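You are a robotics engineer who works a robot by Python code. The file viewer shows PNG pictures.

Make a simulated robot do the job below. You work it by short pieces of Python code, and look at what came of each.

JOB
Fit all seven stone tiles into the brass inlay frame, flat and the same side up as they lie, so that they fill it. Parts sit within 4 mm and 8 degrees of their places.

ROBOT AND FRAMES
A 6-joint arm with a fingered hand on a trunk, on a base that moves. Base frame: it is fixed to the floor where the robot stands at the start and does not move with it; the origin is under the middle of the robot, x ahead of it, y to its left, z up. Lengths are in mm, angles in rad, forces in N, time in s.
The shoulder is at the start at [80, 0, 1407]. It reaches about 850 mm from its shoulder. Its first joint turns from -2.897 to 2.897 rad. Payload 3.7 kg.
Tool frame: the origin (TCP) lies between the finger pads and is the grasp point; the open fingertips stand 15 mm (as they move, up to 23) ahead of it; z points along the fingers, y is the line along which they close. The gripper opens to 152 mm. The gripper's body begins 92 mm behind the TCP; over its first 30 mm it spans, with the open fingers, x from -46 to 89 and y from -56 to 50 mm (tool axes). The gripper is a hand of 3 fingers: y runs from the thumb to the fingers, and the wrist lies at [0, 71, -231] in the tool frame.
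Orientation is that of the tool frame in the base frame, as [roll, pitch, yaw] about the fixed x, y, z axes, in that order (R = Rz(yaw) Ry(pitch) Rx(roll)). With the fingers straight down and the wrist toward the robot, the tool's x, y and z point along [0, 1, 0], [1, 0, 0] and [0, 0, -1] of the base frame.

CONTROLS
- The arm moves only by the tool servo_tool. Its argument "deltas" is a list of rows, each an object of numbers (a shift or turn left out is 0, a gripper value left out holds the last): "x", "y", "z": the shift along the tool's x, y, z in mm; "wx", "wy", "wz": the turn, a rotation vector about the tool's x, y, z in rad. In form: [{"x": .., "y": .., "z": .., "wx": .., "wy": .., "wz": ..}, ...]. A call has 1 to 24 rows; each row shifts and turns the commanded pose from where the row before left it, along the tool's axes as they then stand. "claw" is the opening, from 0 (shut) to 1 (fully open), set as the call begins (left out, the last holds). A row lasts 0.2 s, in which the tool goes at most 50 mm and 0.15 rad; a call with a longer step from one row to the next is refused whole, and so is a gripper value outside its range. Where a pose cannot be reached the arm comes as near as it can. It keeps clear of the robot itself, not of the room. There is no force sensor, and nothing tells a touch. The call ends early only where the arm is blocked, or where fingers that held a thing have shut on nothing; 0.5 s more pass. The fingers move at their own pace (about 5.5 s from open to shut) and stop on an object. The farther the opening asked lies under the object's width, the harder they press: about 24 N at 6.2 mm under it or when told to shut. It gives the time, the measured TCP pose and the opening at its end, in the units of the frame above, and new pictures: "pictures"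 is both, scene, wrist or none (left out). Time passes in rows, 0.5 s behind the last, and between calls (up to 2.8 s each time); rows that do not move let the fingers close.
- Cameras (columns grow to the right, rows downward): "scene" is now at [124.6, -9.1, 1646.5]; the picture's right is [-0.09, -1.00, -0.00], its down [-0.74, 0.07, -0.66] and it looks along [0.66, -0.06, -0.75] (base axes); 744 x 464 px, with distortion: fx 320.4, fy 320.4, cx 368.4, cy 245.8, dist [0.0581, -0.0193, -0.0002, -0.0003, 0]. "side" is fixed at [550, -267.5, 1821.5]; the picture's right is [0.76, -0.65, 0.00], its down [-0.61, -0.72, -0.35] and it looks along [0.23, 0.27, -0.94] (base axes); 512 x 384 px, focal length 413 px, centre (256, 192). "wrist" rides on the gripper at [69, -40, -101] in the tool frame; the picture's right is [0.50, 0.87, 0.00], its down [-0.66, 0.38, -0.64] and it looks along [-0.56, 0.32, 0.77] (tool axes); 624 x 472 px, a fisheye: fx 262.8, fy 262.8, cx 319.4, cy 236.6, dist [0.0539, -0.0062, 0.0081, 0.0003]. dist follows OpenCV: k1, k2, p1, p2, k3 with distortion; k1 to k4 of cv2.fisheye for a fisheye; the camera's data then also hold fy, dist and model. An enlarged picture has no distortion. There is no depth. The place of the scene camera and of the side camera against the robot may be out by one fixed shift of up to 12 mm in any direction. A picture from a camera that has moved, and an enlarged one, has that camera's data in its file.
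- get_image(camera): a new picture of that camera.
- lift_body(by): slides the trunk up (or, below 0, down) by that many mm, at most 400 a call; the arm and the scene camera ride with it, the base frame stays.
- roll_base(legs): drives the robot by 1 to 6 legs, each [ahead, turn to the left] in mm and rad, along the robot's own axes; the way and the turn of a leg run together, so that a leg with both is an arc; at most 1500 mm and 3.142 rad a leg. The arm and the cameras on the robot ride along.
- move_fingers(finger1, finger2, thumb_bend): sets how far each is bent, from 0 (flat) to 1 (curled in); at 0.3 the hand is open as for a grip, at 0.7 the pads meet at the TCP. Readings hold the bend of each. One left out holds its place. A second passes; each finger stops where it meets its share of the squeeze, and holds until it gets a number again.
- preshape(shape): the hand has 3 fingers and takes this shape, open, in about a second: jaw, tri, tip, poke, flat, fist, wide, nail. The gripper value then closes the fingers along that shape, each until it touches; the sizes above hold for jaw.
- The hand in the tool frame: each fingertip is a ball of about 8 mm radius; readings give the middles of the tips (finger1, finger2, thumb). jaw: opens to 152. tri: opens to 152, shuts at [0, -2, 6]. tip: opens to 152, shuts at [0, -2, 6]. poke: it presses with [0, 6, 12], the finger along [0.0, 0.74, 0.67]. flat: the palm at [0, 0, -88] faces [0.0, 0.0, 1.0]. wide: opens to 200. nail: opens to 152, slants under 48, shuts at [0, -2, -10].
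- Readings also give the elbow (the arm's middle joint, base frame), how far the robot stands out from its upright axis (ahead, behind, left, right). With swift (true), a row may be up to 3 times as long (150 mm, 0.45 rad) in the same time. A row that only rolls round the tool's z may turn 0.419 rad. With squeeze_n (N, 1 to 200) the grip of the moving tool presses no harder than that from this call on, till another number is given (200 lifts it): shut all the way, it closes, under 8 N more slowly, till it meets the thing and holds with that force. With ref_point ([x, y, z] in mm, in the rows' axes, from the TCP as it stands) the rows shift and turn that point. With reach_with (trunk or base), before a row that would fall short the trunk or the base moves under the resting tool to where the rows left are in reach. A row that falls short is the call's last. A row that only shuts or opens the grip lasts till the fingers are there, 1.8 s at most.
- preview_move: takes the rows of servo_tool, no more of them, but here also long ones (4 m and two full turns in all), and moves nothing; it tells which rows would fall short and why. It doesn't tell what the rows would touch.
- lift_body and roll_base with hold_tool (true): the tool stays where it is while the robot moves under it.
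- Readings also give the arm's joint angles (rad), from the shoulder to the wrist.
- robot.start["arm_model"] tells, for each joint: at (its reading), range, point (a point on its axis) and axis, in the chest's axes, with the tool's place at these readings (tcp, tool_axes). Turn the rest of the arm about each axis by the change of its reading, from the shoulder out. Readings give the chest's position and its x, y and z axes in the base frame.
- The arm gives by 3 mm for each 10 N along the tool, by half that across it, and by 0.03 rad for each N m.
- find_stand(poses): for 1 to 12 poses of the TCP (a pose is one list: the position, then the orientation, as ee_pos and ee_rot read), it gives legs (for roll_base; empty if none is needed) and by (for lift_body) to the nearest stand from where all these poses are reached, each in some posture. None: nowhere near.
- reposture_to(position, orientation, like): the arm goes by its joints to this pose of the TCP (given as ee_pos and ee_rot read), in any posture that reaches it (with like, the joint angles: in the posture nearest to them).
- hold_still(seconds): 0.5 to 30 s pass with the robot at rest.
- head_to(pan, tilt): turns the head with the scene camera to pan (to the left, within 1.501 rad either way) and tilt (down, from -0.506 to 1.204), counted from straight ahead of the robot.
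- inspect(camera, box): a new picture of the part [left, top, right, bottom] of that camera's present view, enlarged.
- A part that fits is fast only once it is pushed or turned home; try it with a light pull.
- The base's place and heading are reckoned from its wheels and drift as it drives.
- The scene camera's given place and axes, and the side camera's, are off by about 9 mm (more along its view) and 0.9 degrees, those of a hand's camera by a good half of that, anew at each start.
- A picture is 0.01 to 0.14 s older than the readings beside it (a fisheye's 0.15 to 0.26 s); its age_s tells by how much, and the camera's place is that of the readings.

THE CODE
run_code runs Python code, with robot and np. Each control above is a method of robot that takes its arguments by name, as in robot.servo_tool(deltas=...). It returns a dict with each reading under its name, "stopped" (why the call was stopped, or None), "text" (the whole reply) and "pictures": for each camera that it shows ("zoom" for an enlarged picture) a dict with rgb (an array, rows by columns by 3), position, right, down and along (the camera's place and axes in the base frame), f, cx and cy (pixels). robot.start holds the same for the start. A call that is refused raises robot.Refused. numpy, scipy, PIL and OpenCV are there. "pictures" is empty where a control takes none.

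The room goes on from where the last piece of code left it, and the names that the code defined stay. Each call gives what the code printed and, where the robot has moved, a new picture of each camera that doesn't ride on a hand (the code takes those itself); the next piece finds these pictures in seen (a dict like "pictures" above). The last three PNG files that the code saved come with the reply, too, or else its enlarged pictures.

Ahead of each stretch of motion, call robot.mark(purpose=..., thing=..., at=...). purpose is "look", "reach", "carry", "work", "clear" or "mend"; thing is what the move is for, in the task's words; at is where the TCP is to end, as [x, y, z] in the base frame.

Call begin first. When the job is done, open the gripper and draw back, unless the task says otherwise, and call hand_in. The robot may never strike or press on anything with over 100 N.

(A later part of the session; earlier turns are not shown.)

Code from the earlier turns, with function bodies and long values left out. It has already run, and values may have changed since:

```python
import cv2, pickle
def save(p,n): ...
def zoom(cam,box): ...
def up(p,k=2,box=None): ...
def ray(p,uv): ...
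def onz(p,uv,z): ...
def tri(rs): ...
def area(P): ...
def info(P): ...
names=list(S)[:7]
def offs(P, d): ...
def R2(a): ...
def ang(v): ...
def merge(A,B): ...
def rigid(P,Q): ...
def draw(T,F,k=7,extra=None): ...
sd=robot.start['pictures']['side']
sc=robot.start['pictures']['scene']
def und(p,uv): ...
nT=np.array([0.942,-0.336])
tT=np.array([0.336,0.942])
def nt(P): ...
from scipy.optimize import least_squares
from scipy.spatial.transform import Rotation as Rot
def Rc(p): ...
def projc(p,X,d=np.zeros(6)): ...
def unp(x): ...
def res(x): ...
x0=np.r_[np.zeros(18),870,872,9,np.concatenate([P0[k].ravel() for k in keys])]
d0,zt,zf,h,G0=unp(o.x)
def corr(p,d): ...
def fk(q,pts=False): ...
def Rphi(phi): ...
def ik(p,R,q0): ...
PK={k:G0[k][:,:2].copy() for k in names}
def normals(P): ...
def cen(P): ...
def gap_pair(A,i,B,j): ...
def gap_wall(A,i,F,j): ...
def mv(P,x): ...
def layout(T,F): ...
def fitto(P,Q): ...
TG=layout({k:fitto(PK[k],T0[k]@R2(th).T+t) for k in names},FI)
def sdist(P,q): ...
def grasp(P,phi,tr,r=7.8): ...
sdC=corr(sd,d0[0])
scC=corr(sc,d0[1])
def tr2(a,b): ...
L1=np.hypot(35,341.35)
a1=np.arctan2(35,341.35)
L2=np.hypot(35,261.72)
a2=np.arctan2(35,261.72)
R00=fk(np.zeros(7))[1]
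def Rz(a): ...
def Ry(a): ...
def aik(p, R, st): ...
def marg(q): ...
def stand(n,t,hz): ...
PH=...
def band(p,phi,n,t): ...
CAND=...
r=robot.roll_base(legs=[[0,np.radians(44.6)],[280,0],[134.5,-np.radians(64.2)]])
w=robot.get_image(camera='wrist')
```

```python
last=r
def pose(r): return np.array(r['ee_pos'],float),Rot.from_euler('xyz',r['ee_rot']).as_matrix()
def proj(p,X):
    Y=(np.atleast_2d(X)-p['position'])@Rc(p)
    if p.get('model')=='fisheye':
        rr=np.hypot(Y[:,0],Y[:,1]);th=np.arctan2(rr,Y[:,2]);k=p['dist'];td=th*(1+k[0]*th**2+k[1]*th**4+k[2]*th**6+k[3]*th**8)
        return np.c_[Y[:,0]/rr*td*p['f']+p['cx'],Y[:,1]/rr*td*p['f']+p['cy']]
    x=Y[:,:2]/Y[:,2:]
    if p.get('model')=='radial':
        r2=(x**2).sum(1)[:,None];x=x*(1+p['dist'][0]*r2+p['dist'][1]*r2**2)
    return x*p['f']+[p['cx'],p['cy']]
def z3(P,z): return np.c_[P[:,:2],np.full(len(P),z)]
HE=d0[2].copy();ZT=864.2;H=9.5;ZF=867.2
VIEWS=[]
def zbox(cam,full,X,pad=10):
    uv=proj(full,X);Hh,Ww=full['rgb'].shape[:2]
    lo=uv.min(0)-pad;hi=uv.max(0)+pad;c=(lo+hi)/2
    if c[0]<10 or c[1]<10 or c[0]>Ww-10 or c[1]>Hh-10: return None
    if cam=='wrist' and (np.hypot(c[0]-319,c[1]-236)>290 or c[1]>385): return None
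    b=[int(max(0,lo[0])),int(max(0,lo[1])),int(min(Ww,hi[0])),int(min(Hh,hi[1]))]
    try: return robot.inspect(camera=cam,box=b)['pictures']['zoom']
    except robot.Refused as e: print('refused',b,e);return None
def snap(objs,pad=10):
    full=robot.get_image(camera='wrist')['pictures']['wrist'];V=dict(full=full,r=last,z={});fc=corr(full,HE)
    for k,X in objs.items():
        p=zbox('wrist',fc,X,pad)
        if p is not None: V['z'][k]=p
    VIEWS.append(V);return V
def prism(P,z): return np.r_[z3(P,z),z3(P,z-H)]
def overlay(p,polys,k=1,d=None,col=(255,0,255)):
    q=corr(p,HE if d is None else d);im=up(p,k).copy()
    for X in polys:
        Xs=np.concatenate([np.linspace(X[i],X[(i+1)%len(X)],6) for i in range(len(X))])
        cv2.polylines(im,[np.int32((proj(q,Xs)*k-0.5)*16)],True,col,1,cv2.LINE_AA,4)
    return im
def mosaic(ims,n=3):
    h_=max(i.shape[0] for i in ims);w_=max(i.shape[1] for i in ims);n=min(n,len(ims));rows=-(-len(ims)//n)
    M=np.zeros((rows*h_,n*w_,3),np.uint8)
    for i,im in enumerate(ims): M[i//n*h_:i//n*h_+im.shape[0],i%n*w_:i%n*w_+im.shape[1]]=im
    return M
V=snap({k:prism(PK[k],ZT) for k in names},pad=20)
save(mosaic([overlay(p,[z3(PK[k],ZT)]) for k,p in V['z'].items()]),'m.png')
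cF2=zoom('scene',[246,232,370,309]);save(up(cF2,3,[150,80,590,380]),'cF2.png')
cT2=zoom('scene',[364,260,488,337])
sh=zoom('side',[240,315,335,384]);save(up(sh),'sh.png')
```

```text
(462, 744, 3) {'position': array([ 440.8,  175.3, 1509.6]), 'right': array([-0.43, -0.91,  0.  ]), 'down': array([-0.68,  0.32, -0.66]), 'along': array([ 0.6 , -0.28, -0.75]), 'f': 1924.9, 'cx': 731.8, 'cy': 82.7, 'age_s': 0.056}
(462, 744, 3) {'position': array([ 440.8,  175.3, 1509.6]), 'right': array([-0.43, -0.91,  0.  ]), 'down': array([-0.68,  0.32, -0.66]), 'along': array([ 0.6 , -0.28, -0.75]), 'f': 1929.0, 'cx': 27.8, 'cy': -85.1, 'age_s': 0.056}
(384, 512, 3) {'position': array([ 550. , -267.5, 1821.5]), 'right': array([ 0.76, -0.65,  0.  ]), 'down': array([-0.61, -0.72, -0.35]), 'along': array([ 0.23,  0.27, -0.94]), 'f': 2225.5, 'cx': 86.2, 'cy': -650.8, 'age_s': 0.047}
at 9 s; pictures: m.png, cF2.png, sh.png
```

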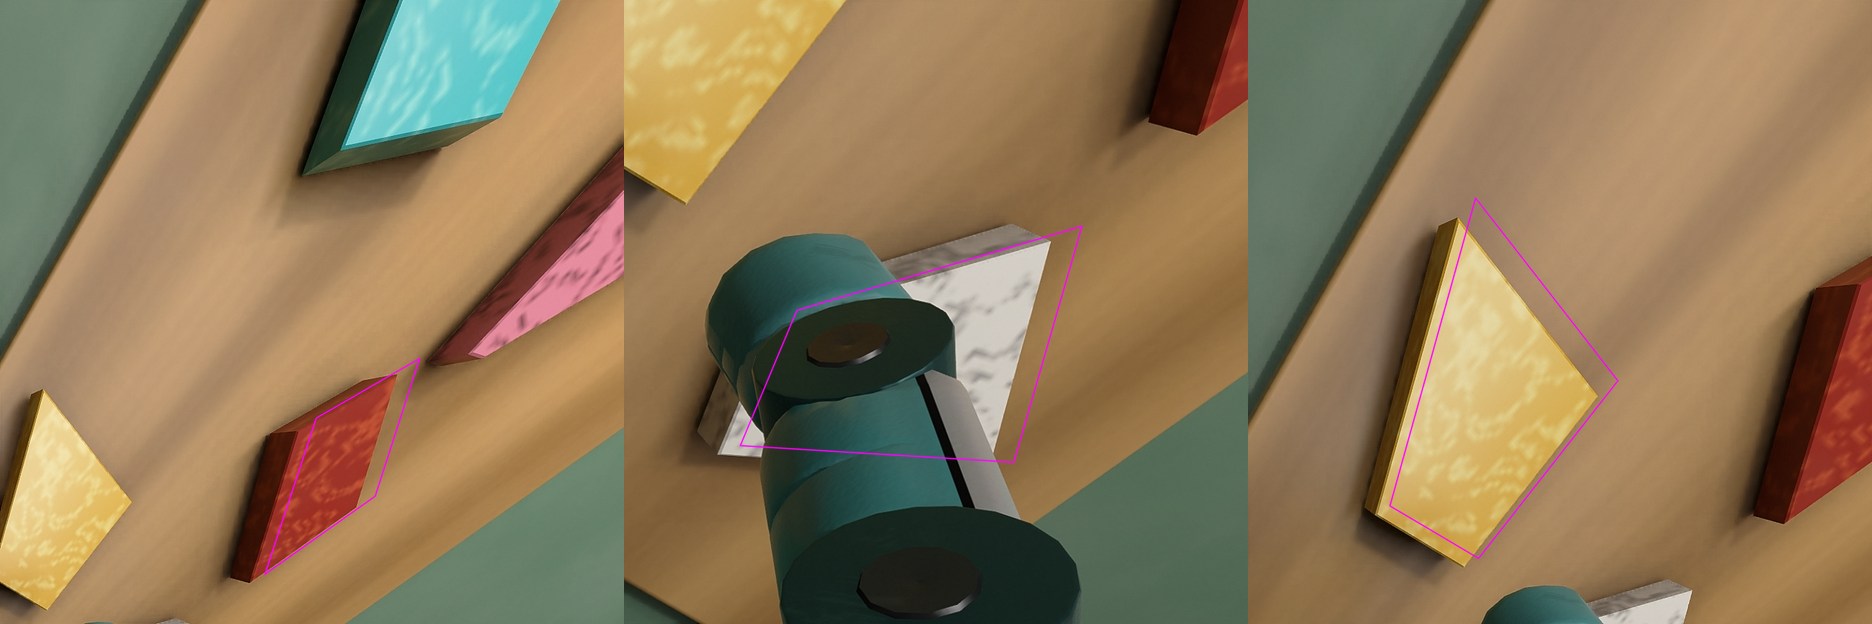

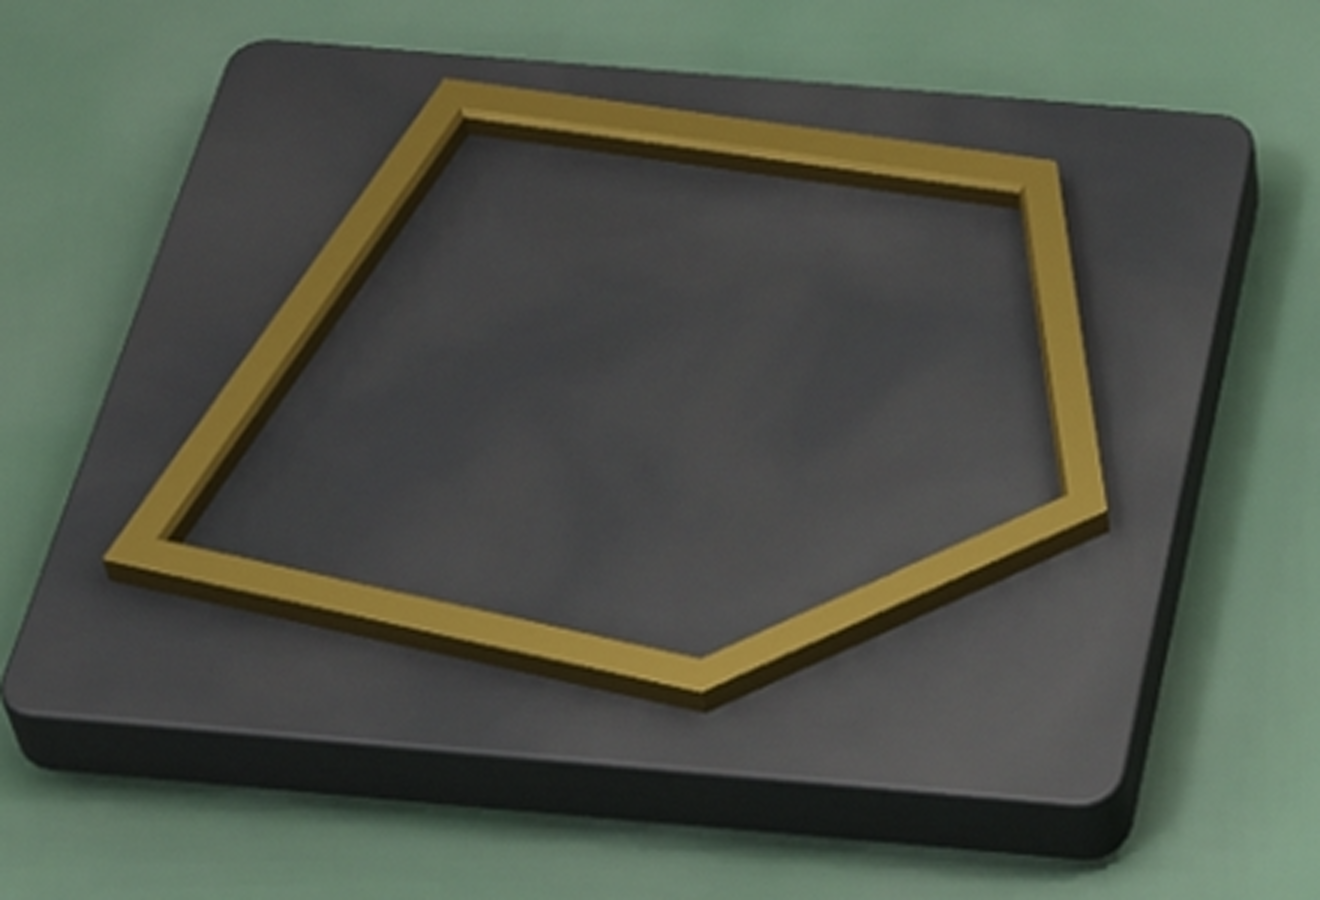

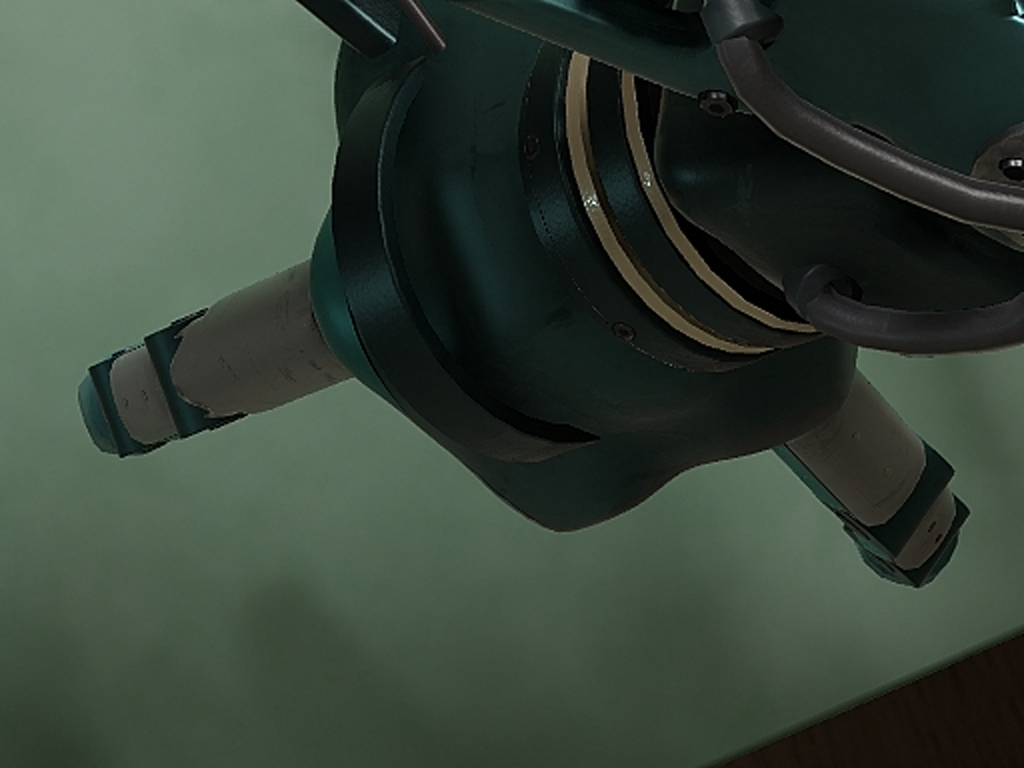

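```python
from scipy.interpolate import PchipInterpolator
CMD=list(pose(last))
def phiof(R): return np.degrees(np.arctan2(-R[1,1],-R[0,1]))
def rows_for(poses,start=None):
    p,R=start or CMD;out=[]
    for p2,Rn in poses:
        d=R.T@(np.array(p2)-p);w=Rot.from_matrix(R.T@Rn).as_rotvec()
        out.append(dict(zip(['x','y','z','wx','wy','wz'],map(float,np.r_[d,w]))));p,R=np.array(p2,float),Rn
    return out
def path(wps,vmax=40,wmax=8.0,nmin=2):
    # wps: rows of x,y,z,phi ; first is the start
    Wp=np.array(wps,float);dd=np.diff(Wp,axis=0);s=np.r_[0,np.cumsum(np.maximum(np.maximum(np.linalg.norm(dd[:,:3],axis=1)/vmax,abs(dd[:,3])/wmax),1e-3))]
    f=PchipInterpolator(s,Wp);n=max(nmin,int(np.ceil(s[-1])))
    while True:
        v=np.ones(n)
        if n>=4: v[0]=v[-1]=0.45
        Q=f(np.r_[0,np.cumsum(v)]/v.sum()*s[-1]);dq=np.diff(Q,axis=0)
        if np.linalg.norm(dq[:,:3],axis=1).max()<=vmax*1.15 and abs(dq[:,3]).max()<=8.4: return Q[1:]
        n+=1
def P4(Q): return [(q[:3],Rphi(q[3])) for q in Q]
def here(ref=None):
    f=phiof(CMD[1])
    if ref is not None: f=ref+(f-ref+180)%360-180
    return [*CMD[0],f]
def status():
    p,R=pose(last)
    print('t',last['t'],'stop',last['stopped'],'p',p,'phi %.2f'%phiof(R),'err',p-CMD[0],np.degrees(Rot.from_matrix(R@CMD[1].T).as_rotvec()),'\n  gap',last['finger_gap'],last['bend'],last['fingertips'],'\n  q',last['joint angles'],'chest',last['chest position'])
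def run(poses,**kw):
    global last,CMD
    for i in range(0,len(poses),24):
        part=poses[i:i+24];last=robot.servo_tool(deltas=rows_for(part),**kw);CMD=[np.array(part[-1][0],float),part[-1][1]];kw={}
        if last['stopped']: print(last['text']);break
    status();return last
def stnow(): c=last['chest position'];return [c[0],c[1],last['robot x, y, heading'][2],c[2]]
Qa=path([here(160),[700,-262,950,212]]);Qb=path([Qa[-1],[747,-264,915,257.4]])
for q in np.r_[Qa,Qb]: print(q,aik(q[:3],Rphi(q[3]),stnow()))
print(robot.preview_move(deltas=rows_for(P4(np.r_[Qa,Qb])))['text'])
```

```text
[ 628.21 -292.19  921.86  163.62] [ 0.71  1.15  0.    0.52 -0.55 -2.14 -0.95]
[ 639.34 -287.51  926.23  171.12] [ 0.67  1.1   0.    0.63 -0.62 -2.14 -1.1 ]
[ 650.47 -282.83  930.59  178.62] [ 0.64  1.07  0.    0.72 -0.67 -2.13 -1.23]
[ 661.6  -278.15  934.95  186.12] [ 0.62  1.04  0.    0.8  -0.71 -2.1  -1.36]
[ 672.73 -273.47  939.31  193.62] [ 0.59  1.02  0.    0.88 -0.74 -2.07 -1.48]
[ 683.86 -268.79  943.67  201.12] [ 0.56  1.    0.    0.94 -0.76 -2.04 -1.59]
[ 694.99 -264.11  948.04  208.62] [ 0.54  0.98  0.    1.   -0.77 -2.   -1.7 ]
[ 700. -262.  950.  212.] [ 0.53  0.97  0.    1.02 -0.77 -1.98 -1.75]
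[ 703.58 -262.15  947.33  215.46] [ 0.52  0.96  0.    1.04 -0.76 -1.94 -1.79]
[ 711.55 -262.49  941.4   223.16] [ 0.51  0.94  0.    1.06 -0.74 -1.87 -1.88]
[ 719.52 -262.83  935.47  230.85] [ 0.5   0.91  0.    1.08 -0.71 -1.8  -1.97]
[ 727.48 -263.17  929.53  238.55] [ 0.49  0.89  0.    1.1  -0.67 -1.72 -2.06]
[ 735.45 -263.51  923.6   246.24] [ 0.49  0.88  0.    1.12 -0.63 -1.65 -2.15]
[ 743.42 -263.85  917.67  253.94] [ 0.49  0.86  0.    1.13 -0.58 -1.57 -2.25]
[ 747.  -264.   915.   257.4] [ 0.49  0.85  0.    1.13 -0.55 -1.54 -2.29]
would fall short: row 2, 3, 5, 7, 12 (row 2: joint 3 at its end (1 is at the shoulder); short by 13.0 mm and 0.14 rad; another posture of the arm reaches the last pose; with reach_with the robot looks for a place from which the rows are in reach)
fingertips at the last pose, as now bent (base frame): [[686.0, -208.0, 910.0], [828.0, -240.0, 910.0], [729.0, -347.0, 910.0]]
at 9 s; pictures: scene, side
```

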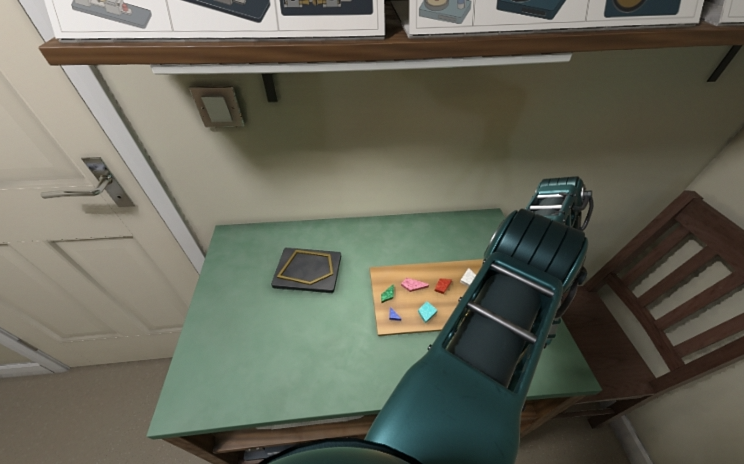

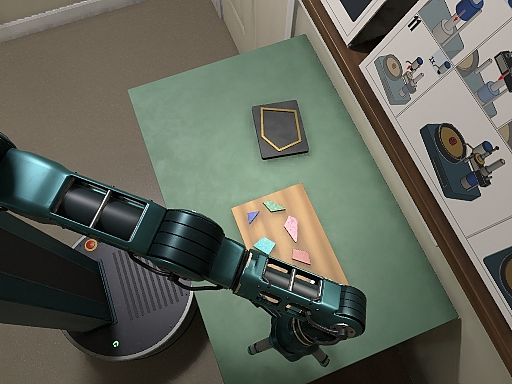

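```python
def tiltR(az,deg): a=np.radians(az);return Rot.from_rotvec(np.radians(deg)*np.array([np.sin(a),-np.cos(a),0])).as_matrix()
def fkb(q,st=None):
    st=st or stnow();p,R=fk(q);return Rz(st[2])@p+[st[0],st[1],st[3]],Rz(st[2])@R
pm=np.array([712,-250,958.]);Rm=tiltR(-50,20)@Rphi(215);qm=aik(pm,Rm,stnow());print(qm,Rm[:,2])
q0=np.array(last['joint angles'])
for s in np.linspace(0,1,8):
    p,R=fkb(q0+(qm-q0)*s);print(p,R[:,2],(p+np.array(last['fingertips'])@R.T)[:,2]-8)
```

```text
[ 0.49  0.71  0.    1.57 -0.76 -1.92 -1.72] [ 0.22 -0.26 -0.94]
[ 625.15 -293.69  920.88] [-0.  0. -1.] [906.59 907.23 907.93]
[ 652.8  -307.    918.03] [ 0.05 -0.04 -1.  ] [903.83 909.3  900.06]
[ 676.38 -312.92  918.67] [ 0.1  -0.08 -0.99] [902.95 914.96 897.25]
[ 695.17 -311.88  922.3 ] [ 0.13 -0.12 -0.98] [903.69 923.38 899.1 ]
[ 708.55 -304.39  928.47] [ 0.16 -0.15 -0.97] [905.9  933.77 905.14]
[ 716.03 -291.1   936.74] [ 0.19 -0.19 -0.96] [909.47 945.47 914.83]
[ 717.25 -272.7   946.69] [ 0.21 -0.22 -0.95] [914.3  957.91 927.61]
[ 711.99 -249.94  957.95] [ 0.22 -0.26 -0.94] [920.33 970.63 942.87]
at 9 s; pictures: none, as the robot has not moved
```

```python
robot.mark(purpose='reach',thing='white stone tile',at=[747,-264,880])
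last=robot.reposture_to(position=list(map(float,pm)),orientation=list(map(float,Rot.from_matrix(Rm).as_euler('xyz'))),like=list(map(float,qm)))
CMD=[pm,Rm];status()
V=snap({k:prism(PK[k],ZT) for k in names},pad=18)
save(up(V['full']),'w.png');save(mosaic([overlay(p,[z3(PK[k],ZT)]) for k,p in V['z'].items()]),'m.png')
```

```text
t 12.2 stop None p [ 712.6 -249.4  957. ] phi -144.63 err [ 0.6  0.6 -1. ] [-0.08  0.08  0.07] 
  gap 151.9 [0.3, 0.3, 0.3] [[73.2, 42.0, 6.3], [-72.5, 41.7, 5.6], [-0.3, -84.2, 5.0]] 
  q [0.483, 0.707, 0.0, 1.576, -0.764, -1.92, -1.723] chest [327.9, 226.3, 1269.5]
at 12 s; pictures: scene, side, w.png, m.png
```

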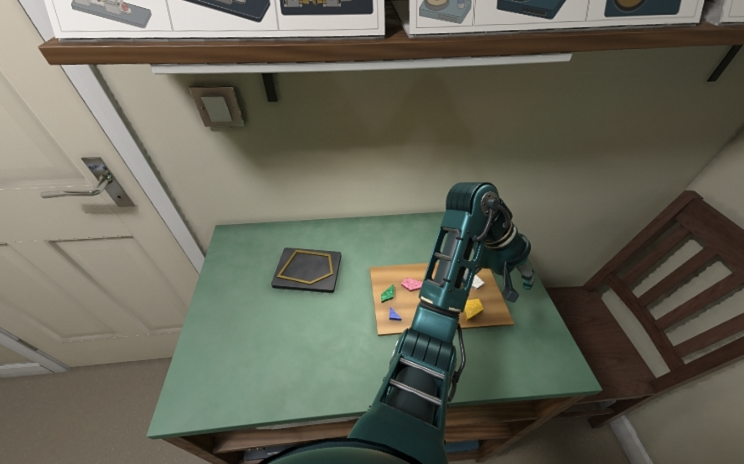

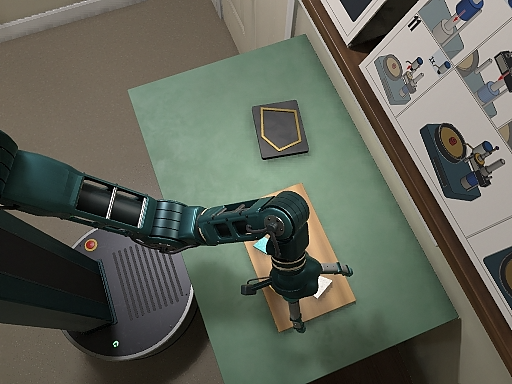

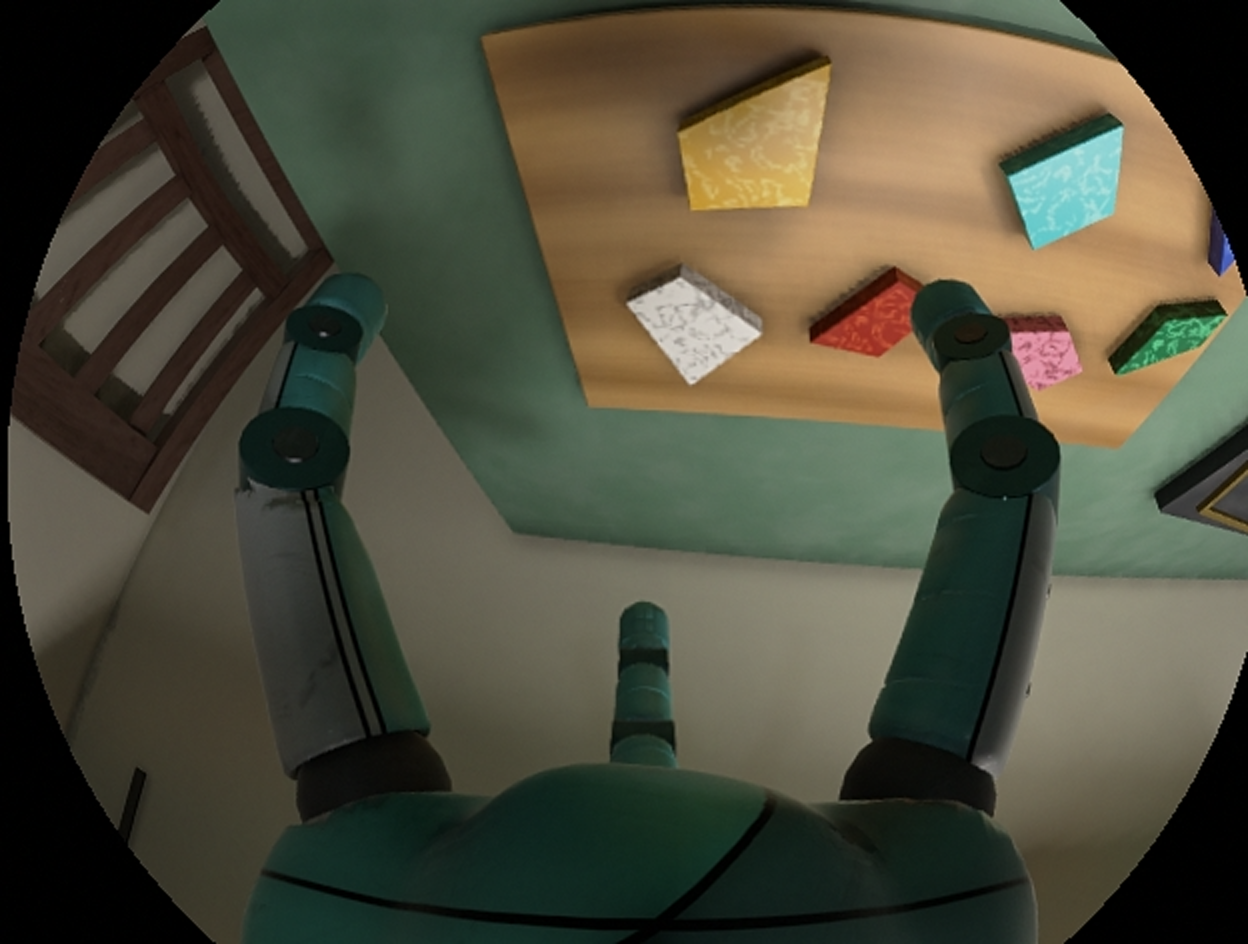

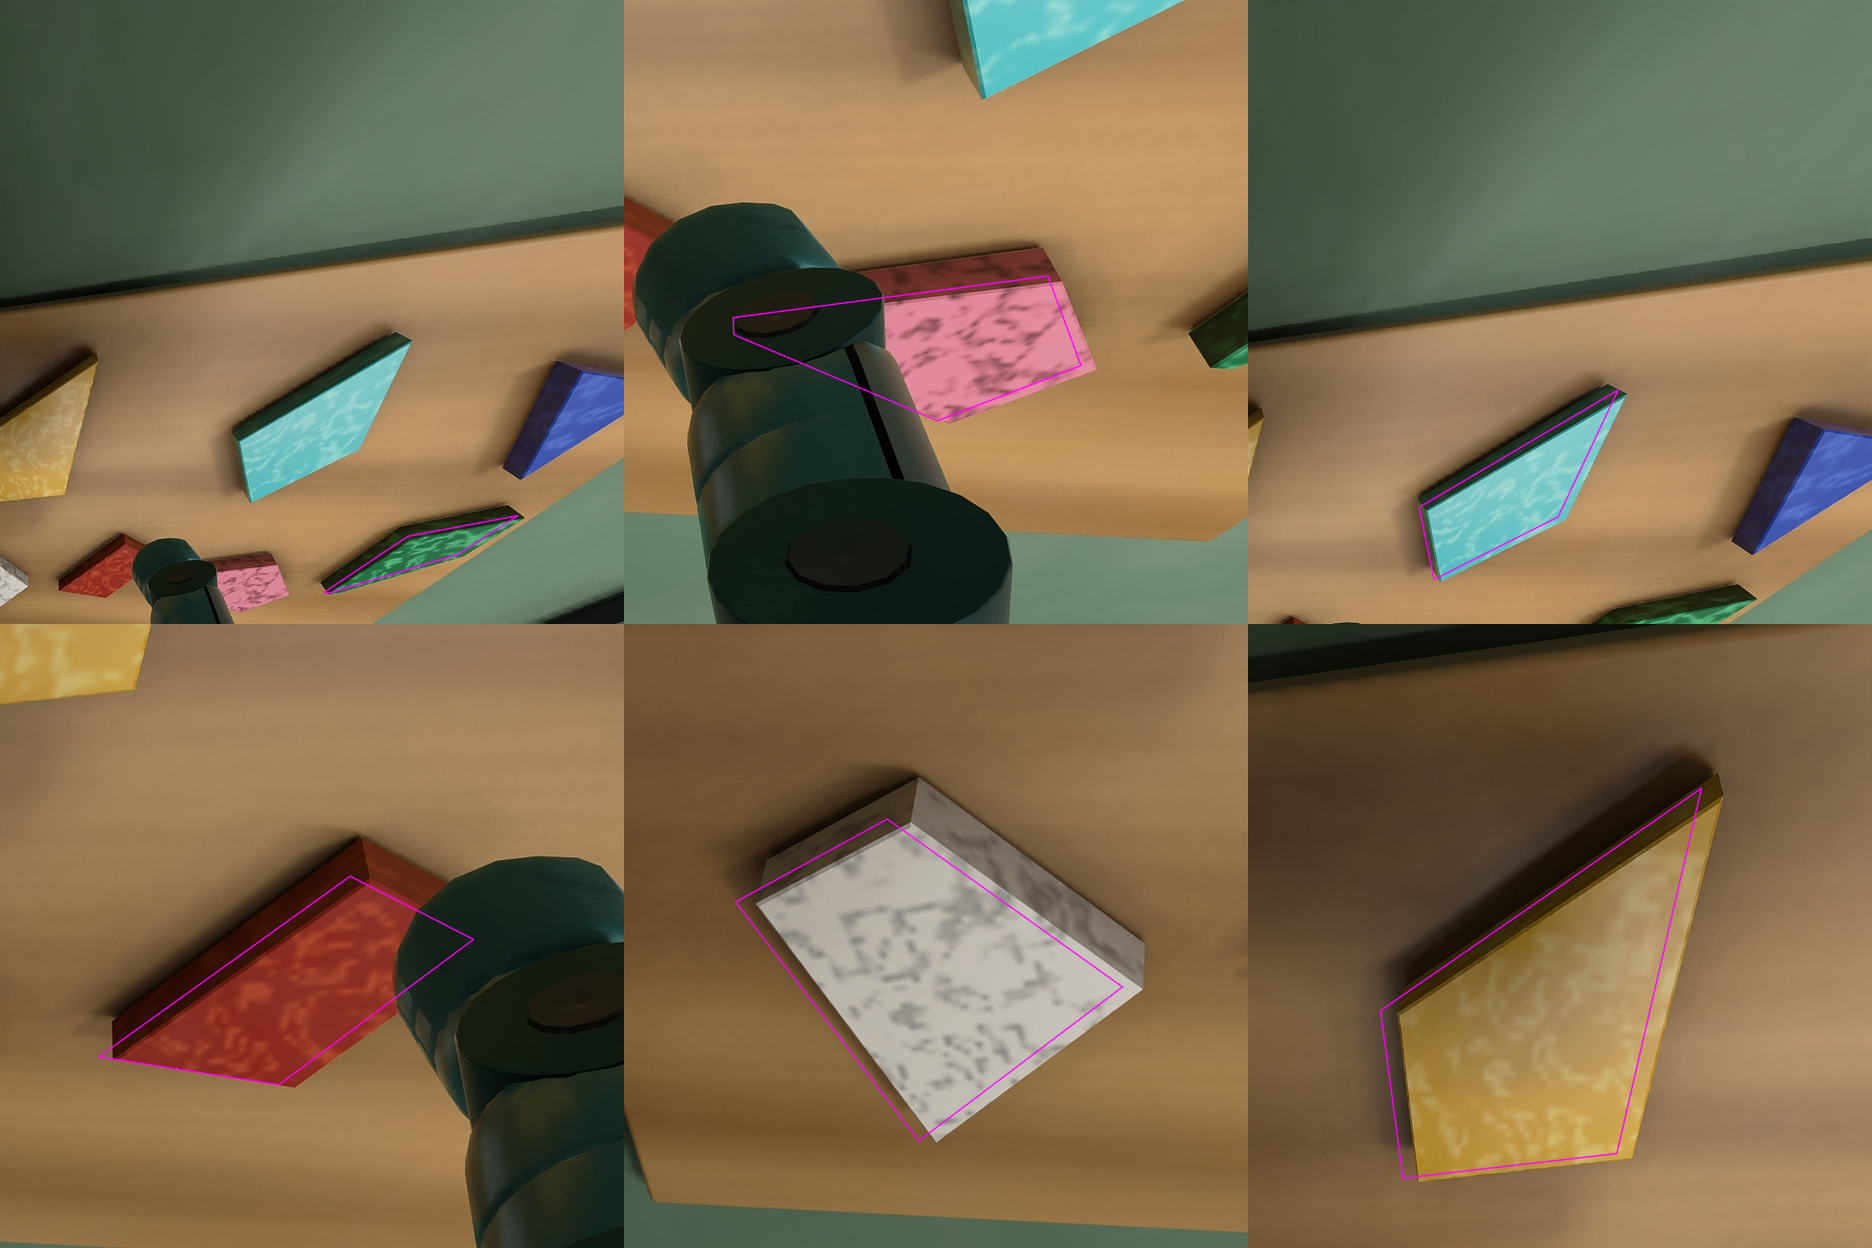

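```python
def line(p2,Rn,vmax=40,wmax=0.14,nmin=2,start=None):
    p,R=start or CMD;p2=np.array(p2,float);w=Rot.from_matrix(R.T@Rn).as_rotvec();need=max(np.linalg.norm(p2-p)/vmax,np.linalg.norm(w)/wmax)
    n=nmin
    while True:
        v=np.ones(n)
        if n>=4: v[0]=v[-1]=0.45
        if v.sum()>=need: break
        n+=1
    return [(p+(p2-p)*s,R@Rot.from_rotvec(w*s).as_matrix()) for s in np.cumsum(v)/v.sum()]
g=grasp(PK['white'],152-134.6,(0,1,3));print(g)
ps=line([g['c'][0],g['c'][1]+2,912],Rphi(257.4),vmax=10,nmin=12)
print(robot.preview_move(deltas=rows_for(ps))['text'])
run(ps,claw=0.38)
```

```text
{'c': array([ 753.75, -261.67]), 'rho': np.float64(27.58387247066971), 'B': array([[ 780.07, -253.42],
       [ 747.73, -288.59],
       [ 733.44, -243.  ]]), 'mar': array([22.09, 17.13, 14.61]), 'dev': array([ 11.17,  19.23, -17.93]), 'phi': 17.400000000000006, 'tr': (0, 1, 3)}
every row is in reach
fingertips at the last pose, as now bent (base frame): [[692.0, -203.0, 906.0], [834.0, -235.0, 906.0], [735.0, -342.0, 906.0]]
t 15.1 stop None p [ 754.6 -260.6  912.1] phi -102.58 err [ 0.85 -0.93  0.1 ] [-0.31  0.07  0.02] 
  gap 57.5 [0.55, 0.55, 0.55] [[31.7, 18.8, 6.5], [-31.6, 17.8, 5.3], [0.1, -37.0, 6.7]] 
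  q [0.468, 0.853, 0.0, 1.122, -0.565, -1.538, -2.276] chest [327.9, 226.2, 1269.5]
at 15 s; pictures: scene, side
```

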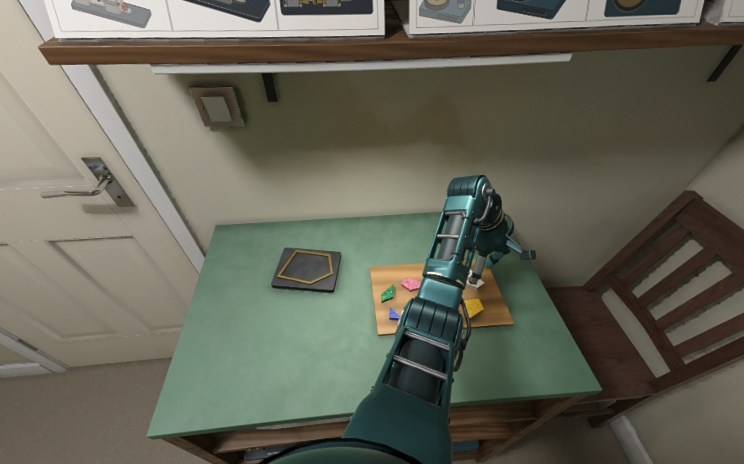

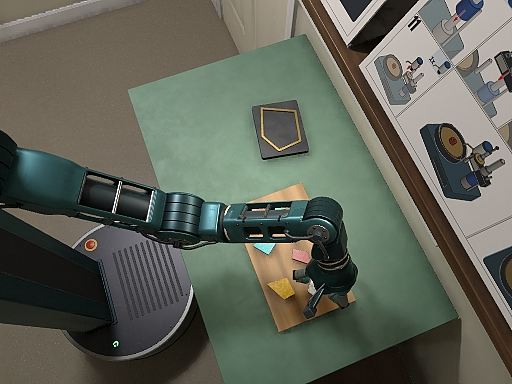

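```python
V=snap({k:prism(PK[k],ZT) for k in names},pad=22)
save(up(V['full']),'w.png');save(mosaic([overlay(p,[z3(PK[k],ZT)]) for k,p in V['z'].items()]),'m.png')
print(robot.preview_move(deltas=[{'x':0}])['text'])
```

```text
every row is in reach
fingertips at the last pose, as now bent (base frame): [[726.0, -235.0, 906.0], [789.0, -249.0, 906.0], [746.0, -296.0, 906.0]]
at 15 s; pictures: scene, side, w.png, m.png
```

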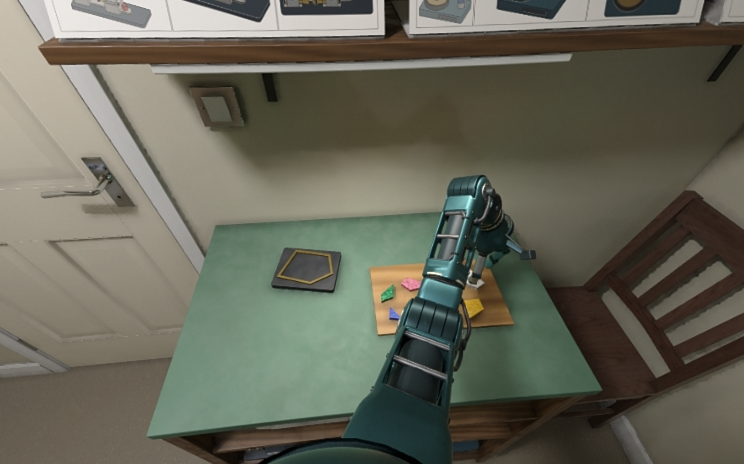

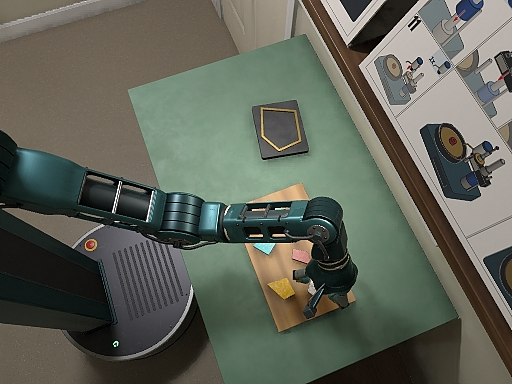

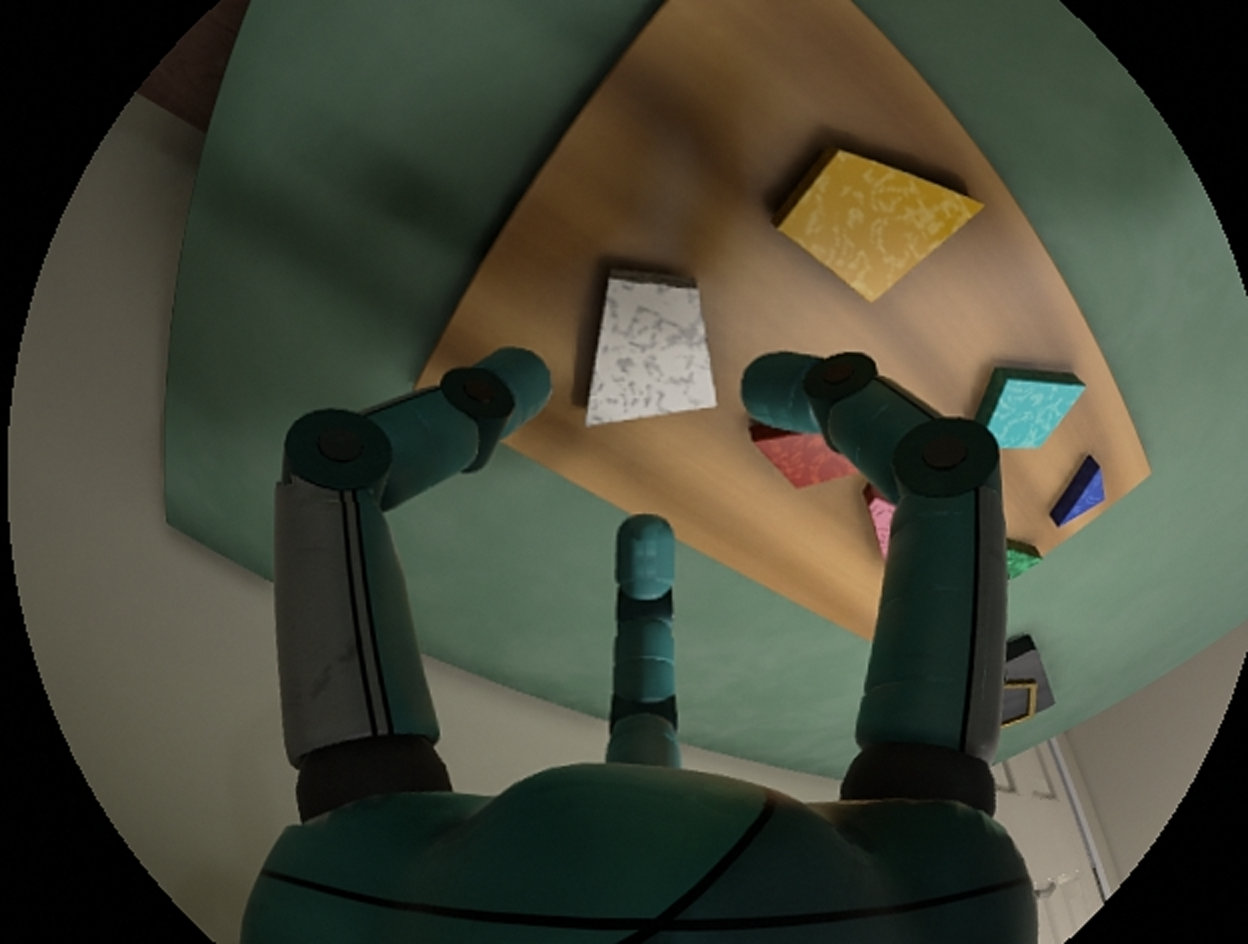

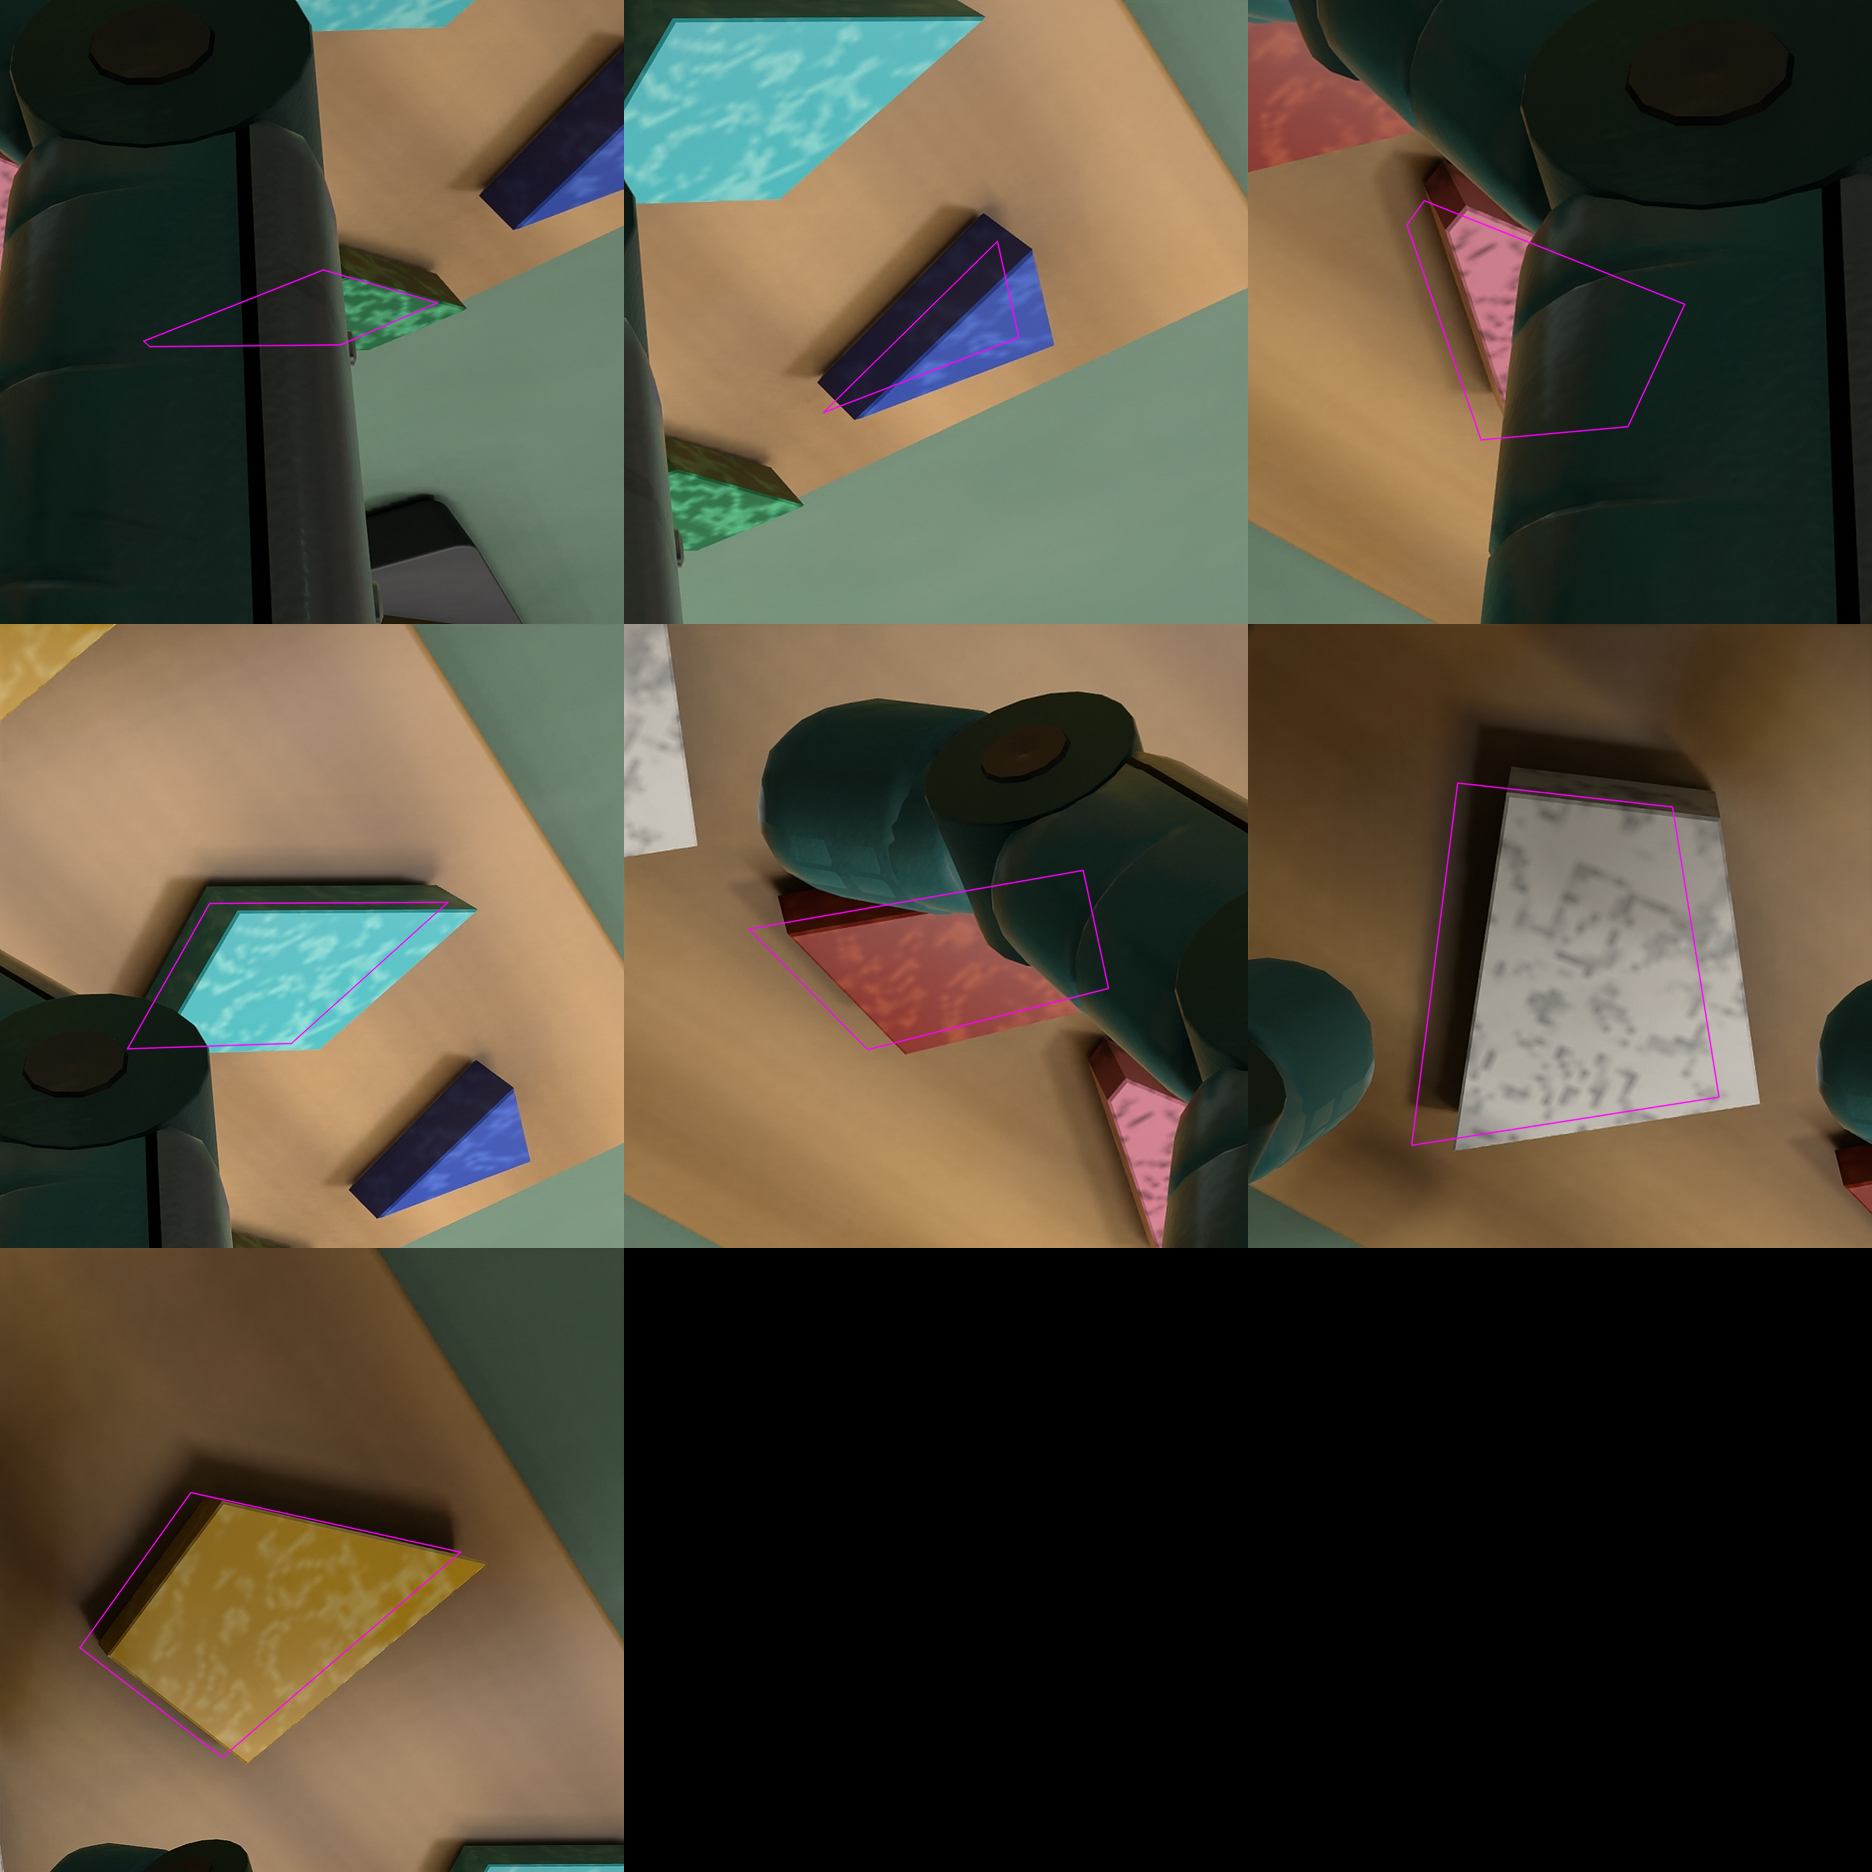

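```python
OBS=[]
def add(v,zk,k,top,bot={}):
    for dd,b in ((top,0),(bot,1)):
        for i,uv in dd.items(): OBS.append((v,zk,k,i,b,np.array(uv,float)%624))
add(0,'red','red',{0:(396,375),1:(356,508),2:(251,582),3:(298,431)},{3:(267,435),2:(231,577),0:(364,379)})
add(0,'red','cyan',{2:(342,151),1:(501,116)},{2:(302,176)})
add(0,'white','white',{0:(1051,241),2:(718,455)},{0:(1012,224)})
add(0,'yellow','yellow',{0:(1458,218),1:(1598,397),2:(1465,567),3:(1376,516)},{0:(1439,226),3:(1365,508)})
add(1,'green','green',{0:(524,518),4:(414,538)})
add(1,'pink','pink',{4:(1062,281),0:(1096,370),1:(949,423)})
add(1,'cyan','cyan',{3:(1626,394),0:(1565,520),1:(1441,581),2:(1427,511)},{3:(1609,384),2:(1419,496)})
add(1,'cyan','blue',{1:(1755,554),2:(1824,430)})
add(1,'red','red',{3:(369,880),2:(113,1058),1:(295,1087)},{3:(361,836),2:(112,1021)})
add(1,'white','white',{3:(911,824),2:(756,904),1:(937,1142),0:(1143,989)},{3:(918,777),0:(1145,943),2:(766,858)})
add(1,'yellow','yellow',{0:(1723,797),1:(1633,1158),2:(1419,1181),3:(1398,1014)},{0:(1718,773)})
add(2,'green','green',{0:(466,308)})
add(2,'blue','blue',{2:(1032,250),0:(1054,345),1:(855,419)},{2:(984,213),1:(818,382)})
add(2,'cyan','cyan',{3:(477,909),2:(238,911),0:(321,1049)},{3:(437,885),2:(207,886)})
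add(2,'red','red',{2:(788,935),1:(905,1054)},{2:(778,897)})
add(2,'white','white',{2:(1507,793),3:(1719,818),0:(1760,1103),1:(1455,1150)},{2:(1511,767),3:(1715,792)})
add(2,'yellow','yellow',{0:(486,1564),1:(248,1763),2:(107,1655),3:(222,1501)})
n0=len(x0);xs=least_squares(res,x0,x_scale='jac').x
def odo(X,a): X=np.array(X,float);X[...,:2]=(X[...,:2]-[328,226])@R2(a[2]).T+[328,226]+a[:2];return X
def res2(x,show=False):
    d,zt,zf,h,G=unp(x);a=x[n0:n0+3];dv=x[n0+3:].reshape(-1,6);r=[res(x[:n0]),a/[5,5,0.01],(dv/([0.35]*3+[0.0012]*3)).ravel()]
    for v,zk,k,i,b,uv in OBS:
        e=projc(VIEWS[v]['z'][zk],odo(G[k][i]-[0,0,b*h],a),d[2]+dv[v])[0]-uv;r.append(e/1.0)
        if show and abs(e).max()>2: print(v,zk,k,i,b,e)
    return np.concatenate(r)
o=least_squares(res2,np.r_[xs,np.zeros(3+18)],x_scale='jac');xs2=o.x;res2(o.x,True)
d1,zt,zf,h,G1=unp(o.x);sg=np.sqrt(np.diag(np.linalg.inv(o.jac.T@o.jac)));DG=np.array([1,1,1,57.3,57.3,57.3])
print(d1*DG,sg[12:18]*DG,zt,zf,h,sg[18:21],o.x[n0:n0+3]*[1,1,57.3],o.x[n0+3:].reshape(-1,6)*DG,np.sqrt(np.mean(o.fun**2)),sep='\n')
HE=d1[2].copy();ZT=zt;ZF=zf;H=h
PK={k:odo(G1[k],o.x[n0:n0+3])[:,:2] for k in names};FO=odo(G1['fout'],o.x[n0:n0+3])[:,:2]
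def ballpts(c,o,r=8):
    d=c-o;D=np.linalg.norm(d);d/=D;a=np.cross(d,[0.3,0.2,1]);a/=np.linalg.norm(a);b=np.cross(d,a);t=np.linspace(0,2*np.pi,24,endpoint=False)
    rr=r/np.sqrt(1-(r/D)**2);return c+rr*(np.outer(np.cos(t),a)+np.outer(np.sin(t),b))
UT=np.array([[.866,.5,0],[-.866,.5,0],[0,-1,0]])
p,R=pose(last);tips=p+(UT*(last['finger_gap']/2+8)+[0,0,6])@R.T;fc=corr(V['full'],HE)
FZ=[zbox('wrist',fc,ballpts(c,fc['position']),14) for c in tips]
save(mosaic([overlay(z,[ballpts(c,fc['position'])]) for z,c in zip(FZ,tips)]),'m.png')
```

```text
0 red red 3 1 [ 2.95 -1.04]
0 red red 0 1 [-2.02  1.74]
1 cyan cyan 2 1 [-0.84  2.03]
[[ 3.94 -0.76  6.07  0.13  0.16  0.72]
 [ 3.33  2.11 -9.17  0.    0.29 -0.12]
 [-0.38 -4.38 -4.74 -0.04 -0.69 -0.4 ]]
[0.46 0.99 1.   0.07 0.14 0.15]
863.6756319466721
866.4907371014657
9.559220746805057
[1.31 1.5  0.07]
[ 1.33  0.02 -0.07]
[[ 0.28  0.22 -0.33  0.02  0.14 -0.06]
 [-0.39  0.01 -0.28 -0.07 -0.01 -0.04]
 [ 0.09 -0.3   0.56  0.06 -0.16  0.09]]
0.6843994288902971
at 15 s; pictures: m.png
```

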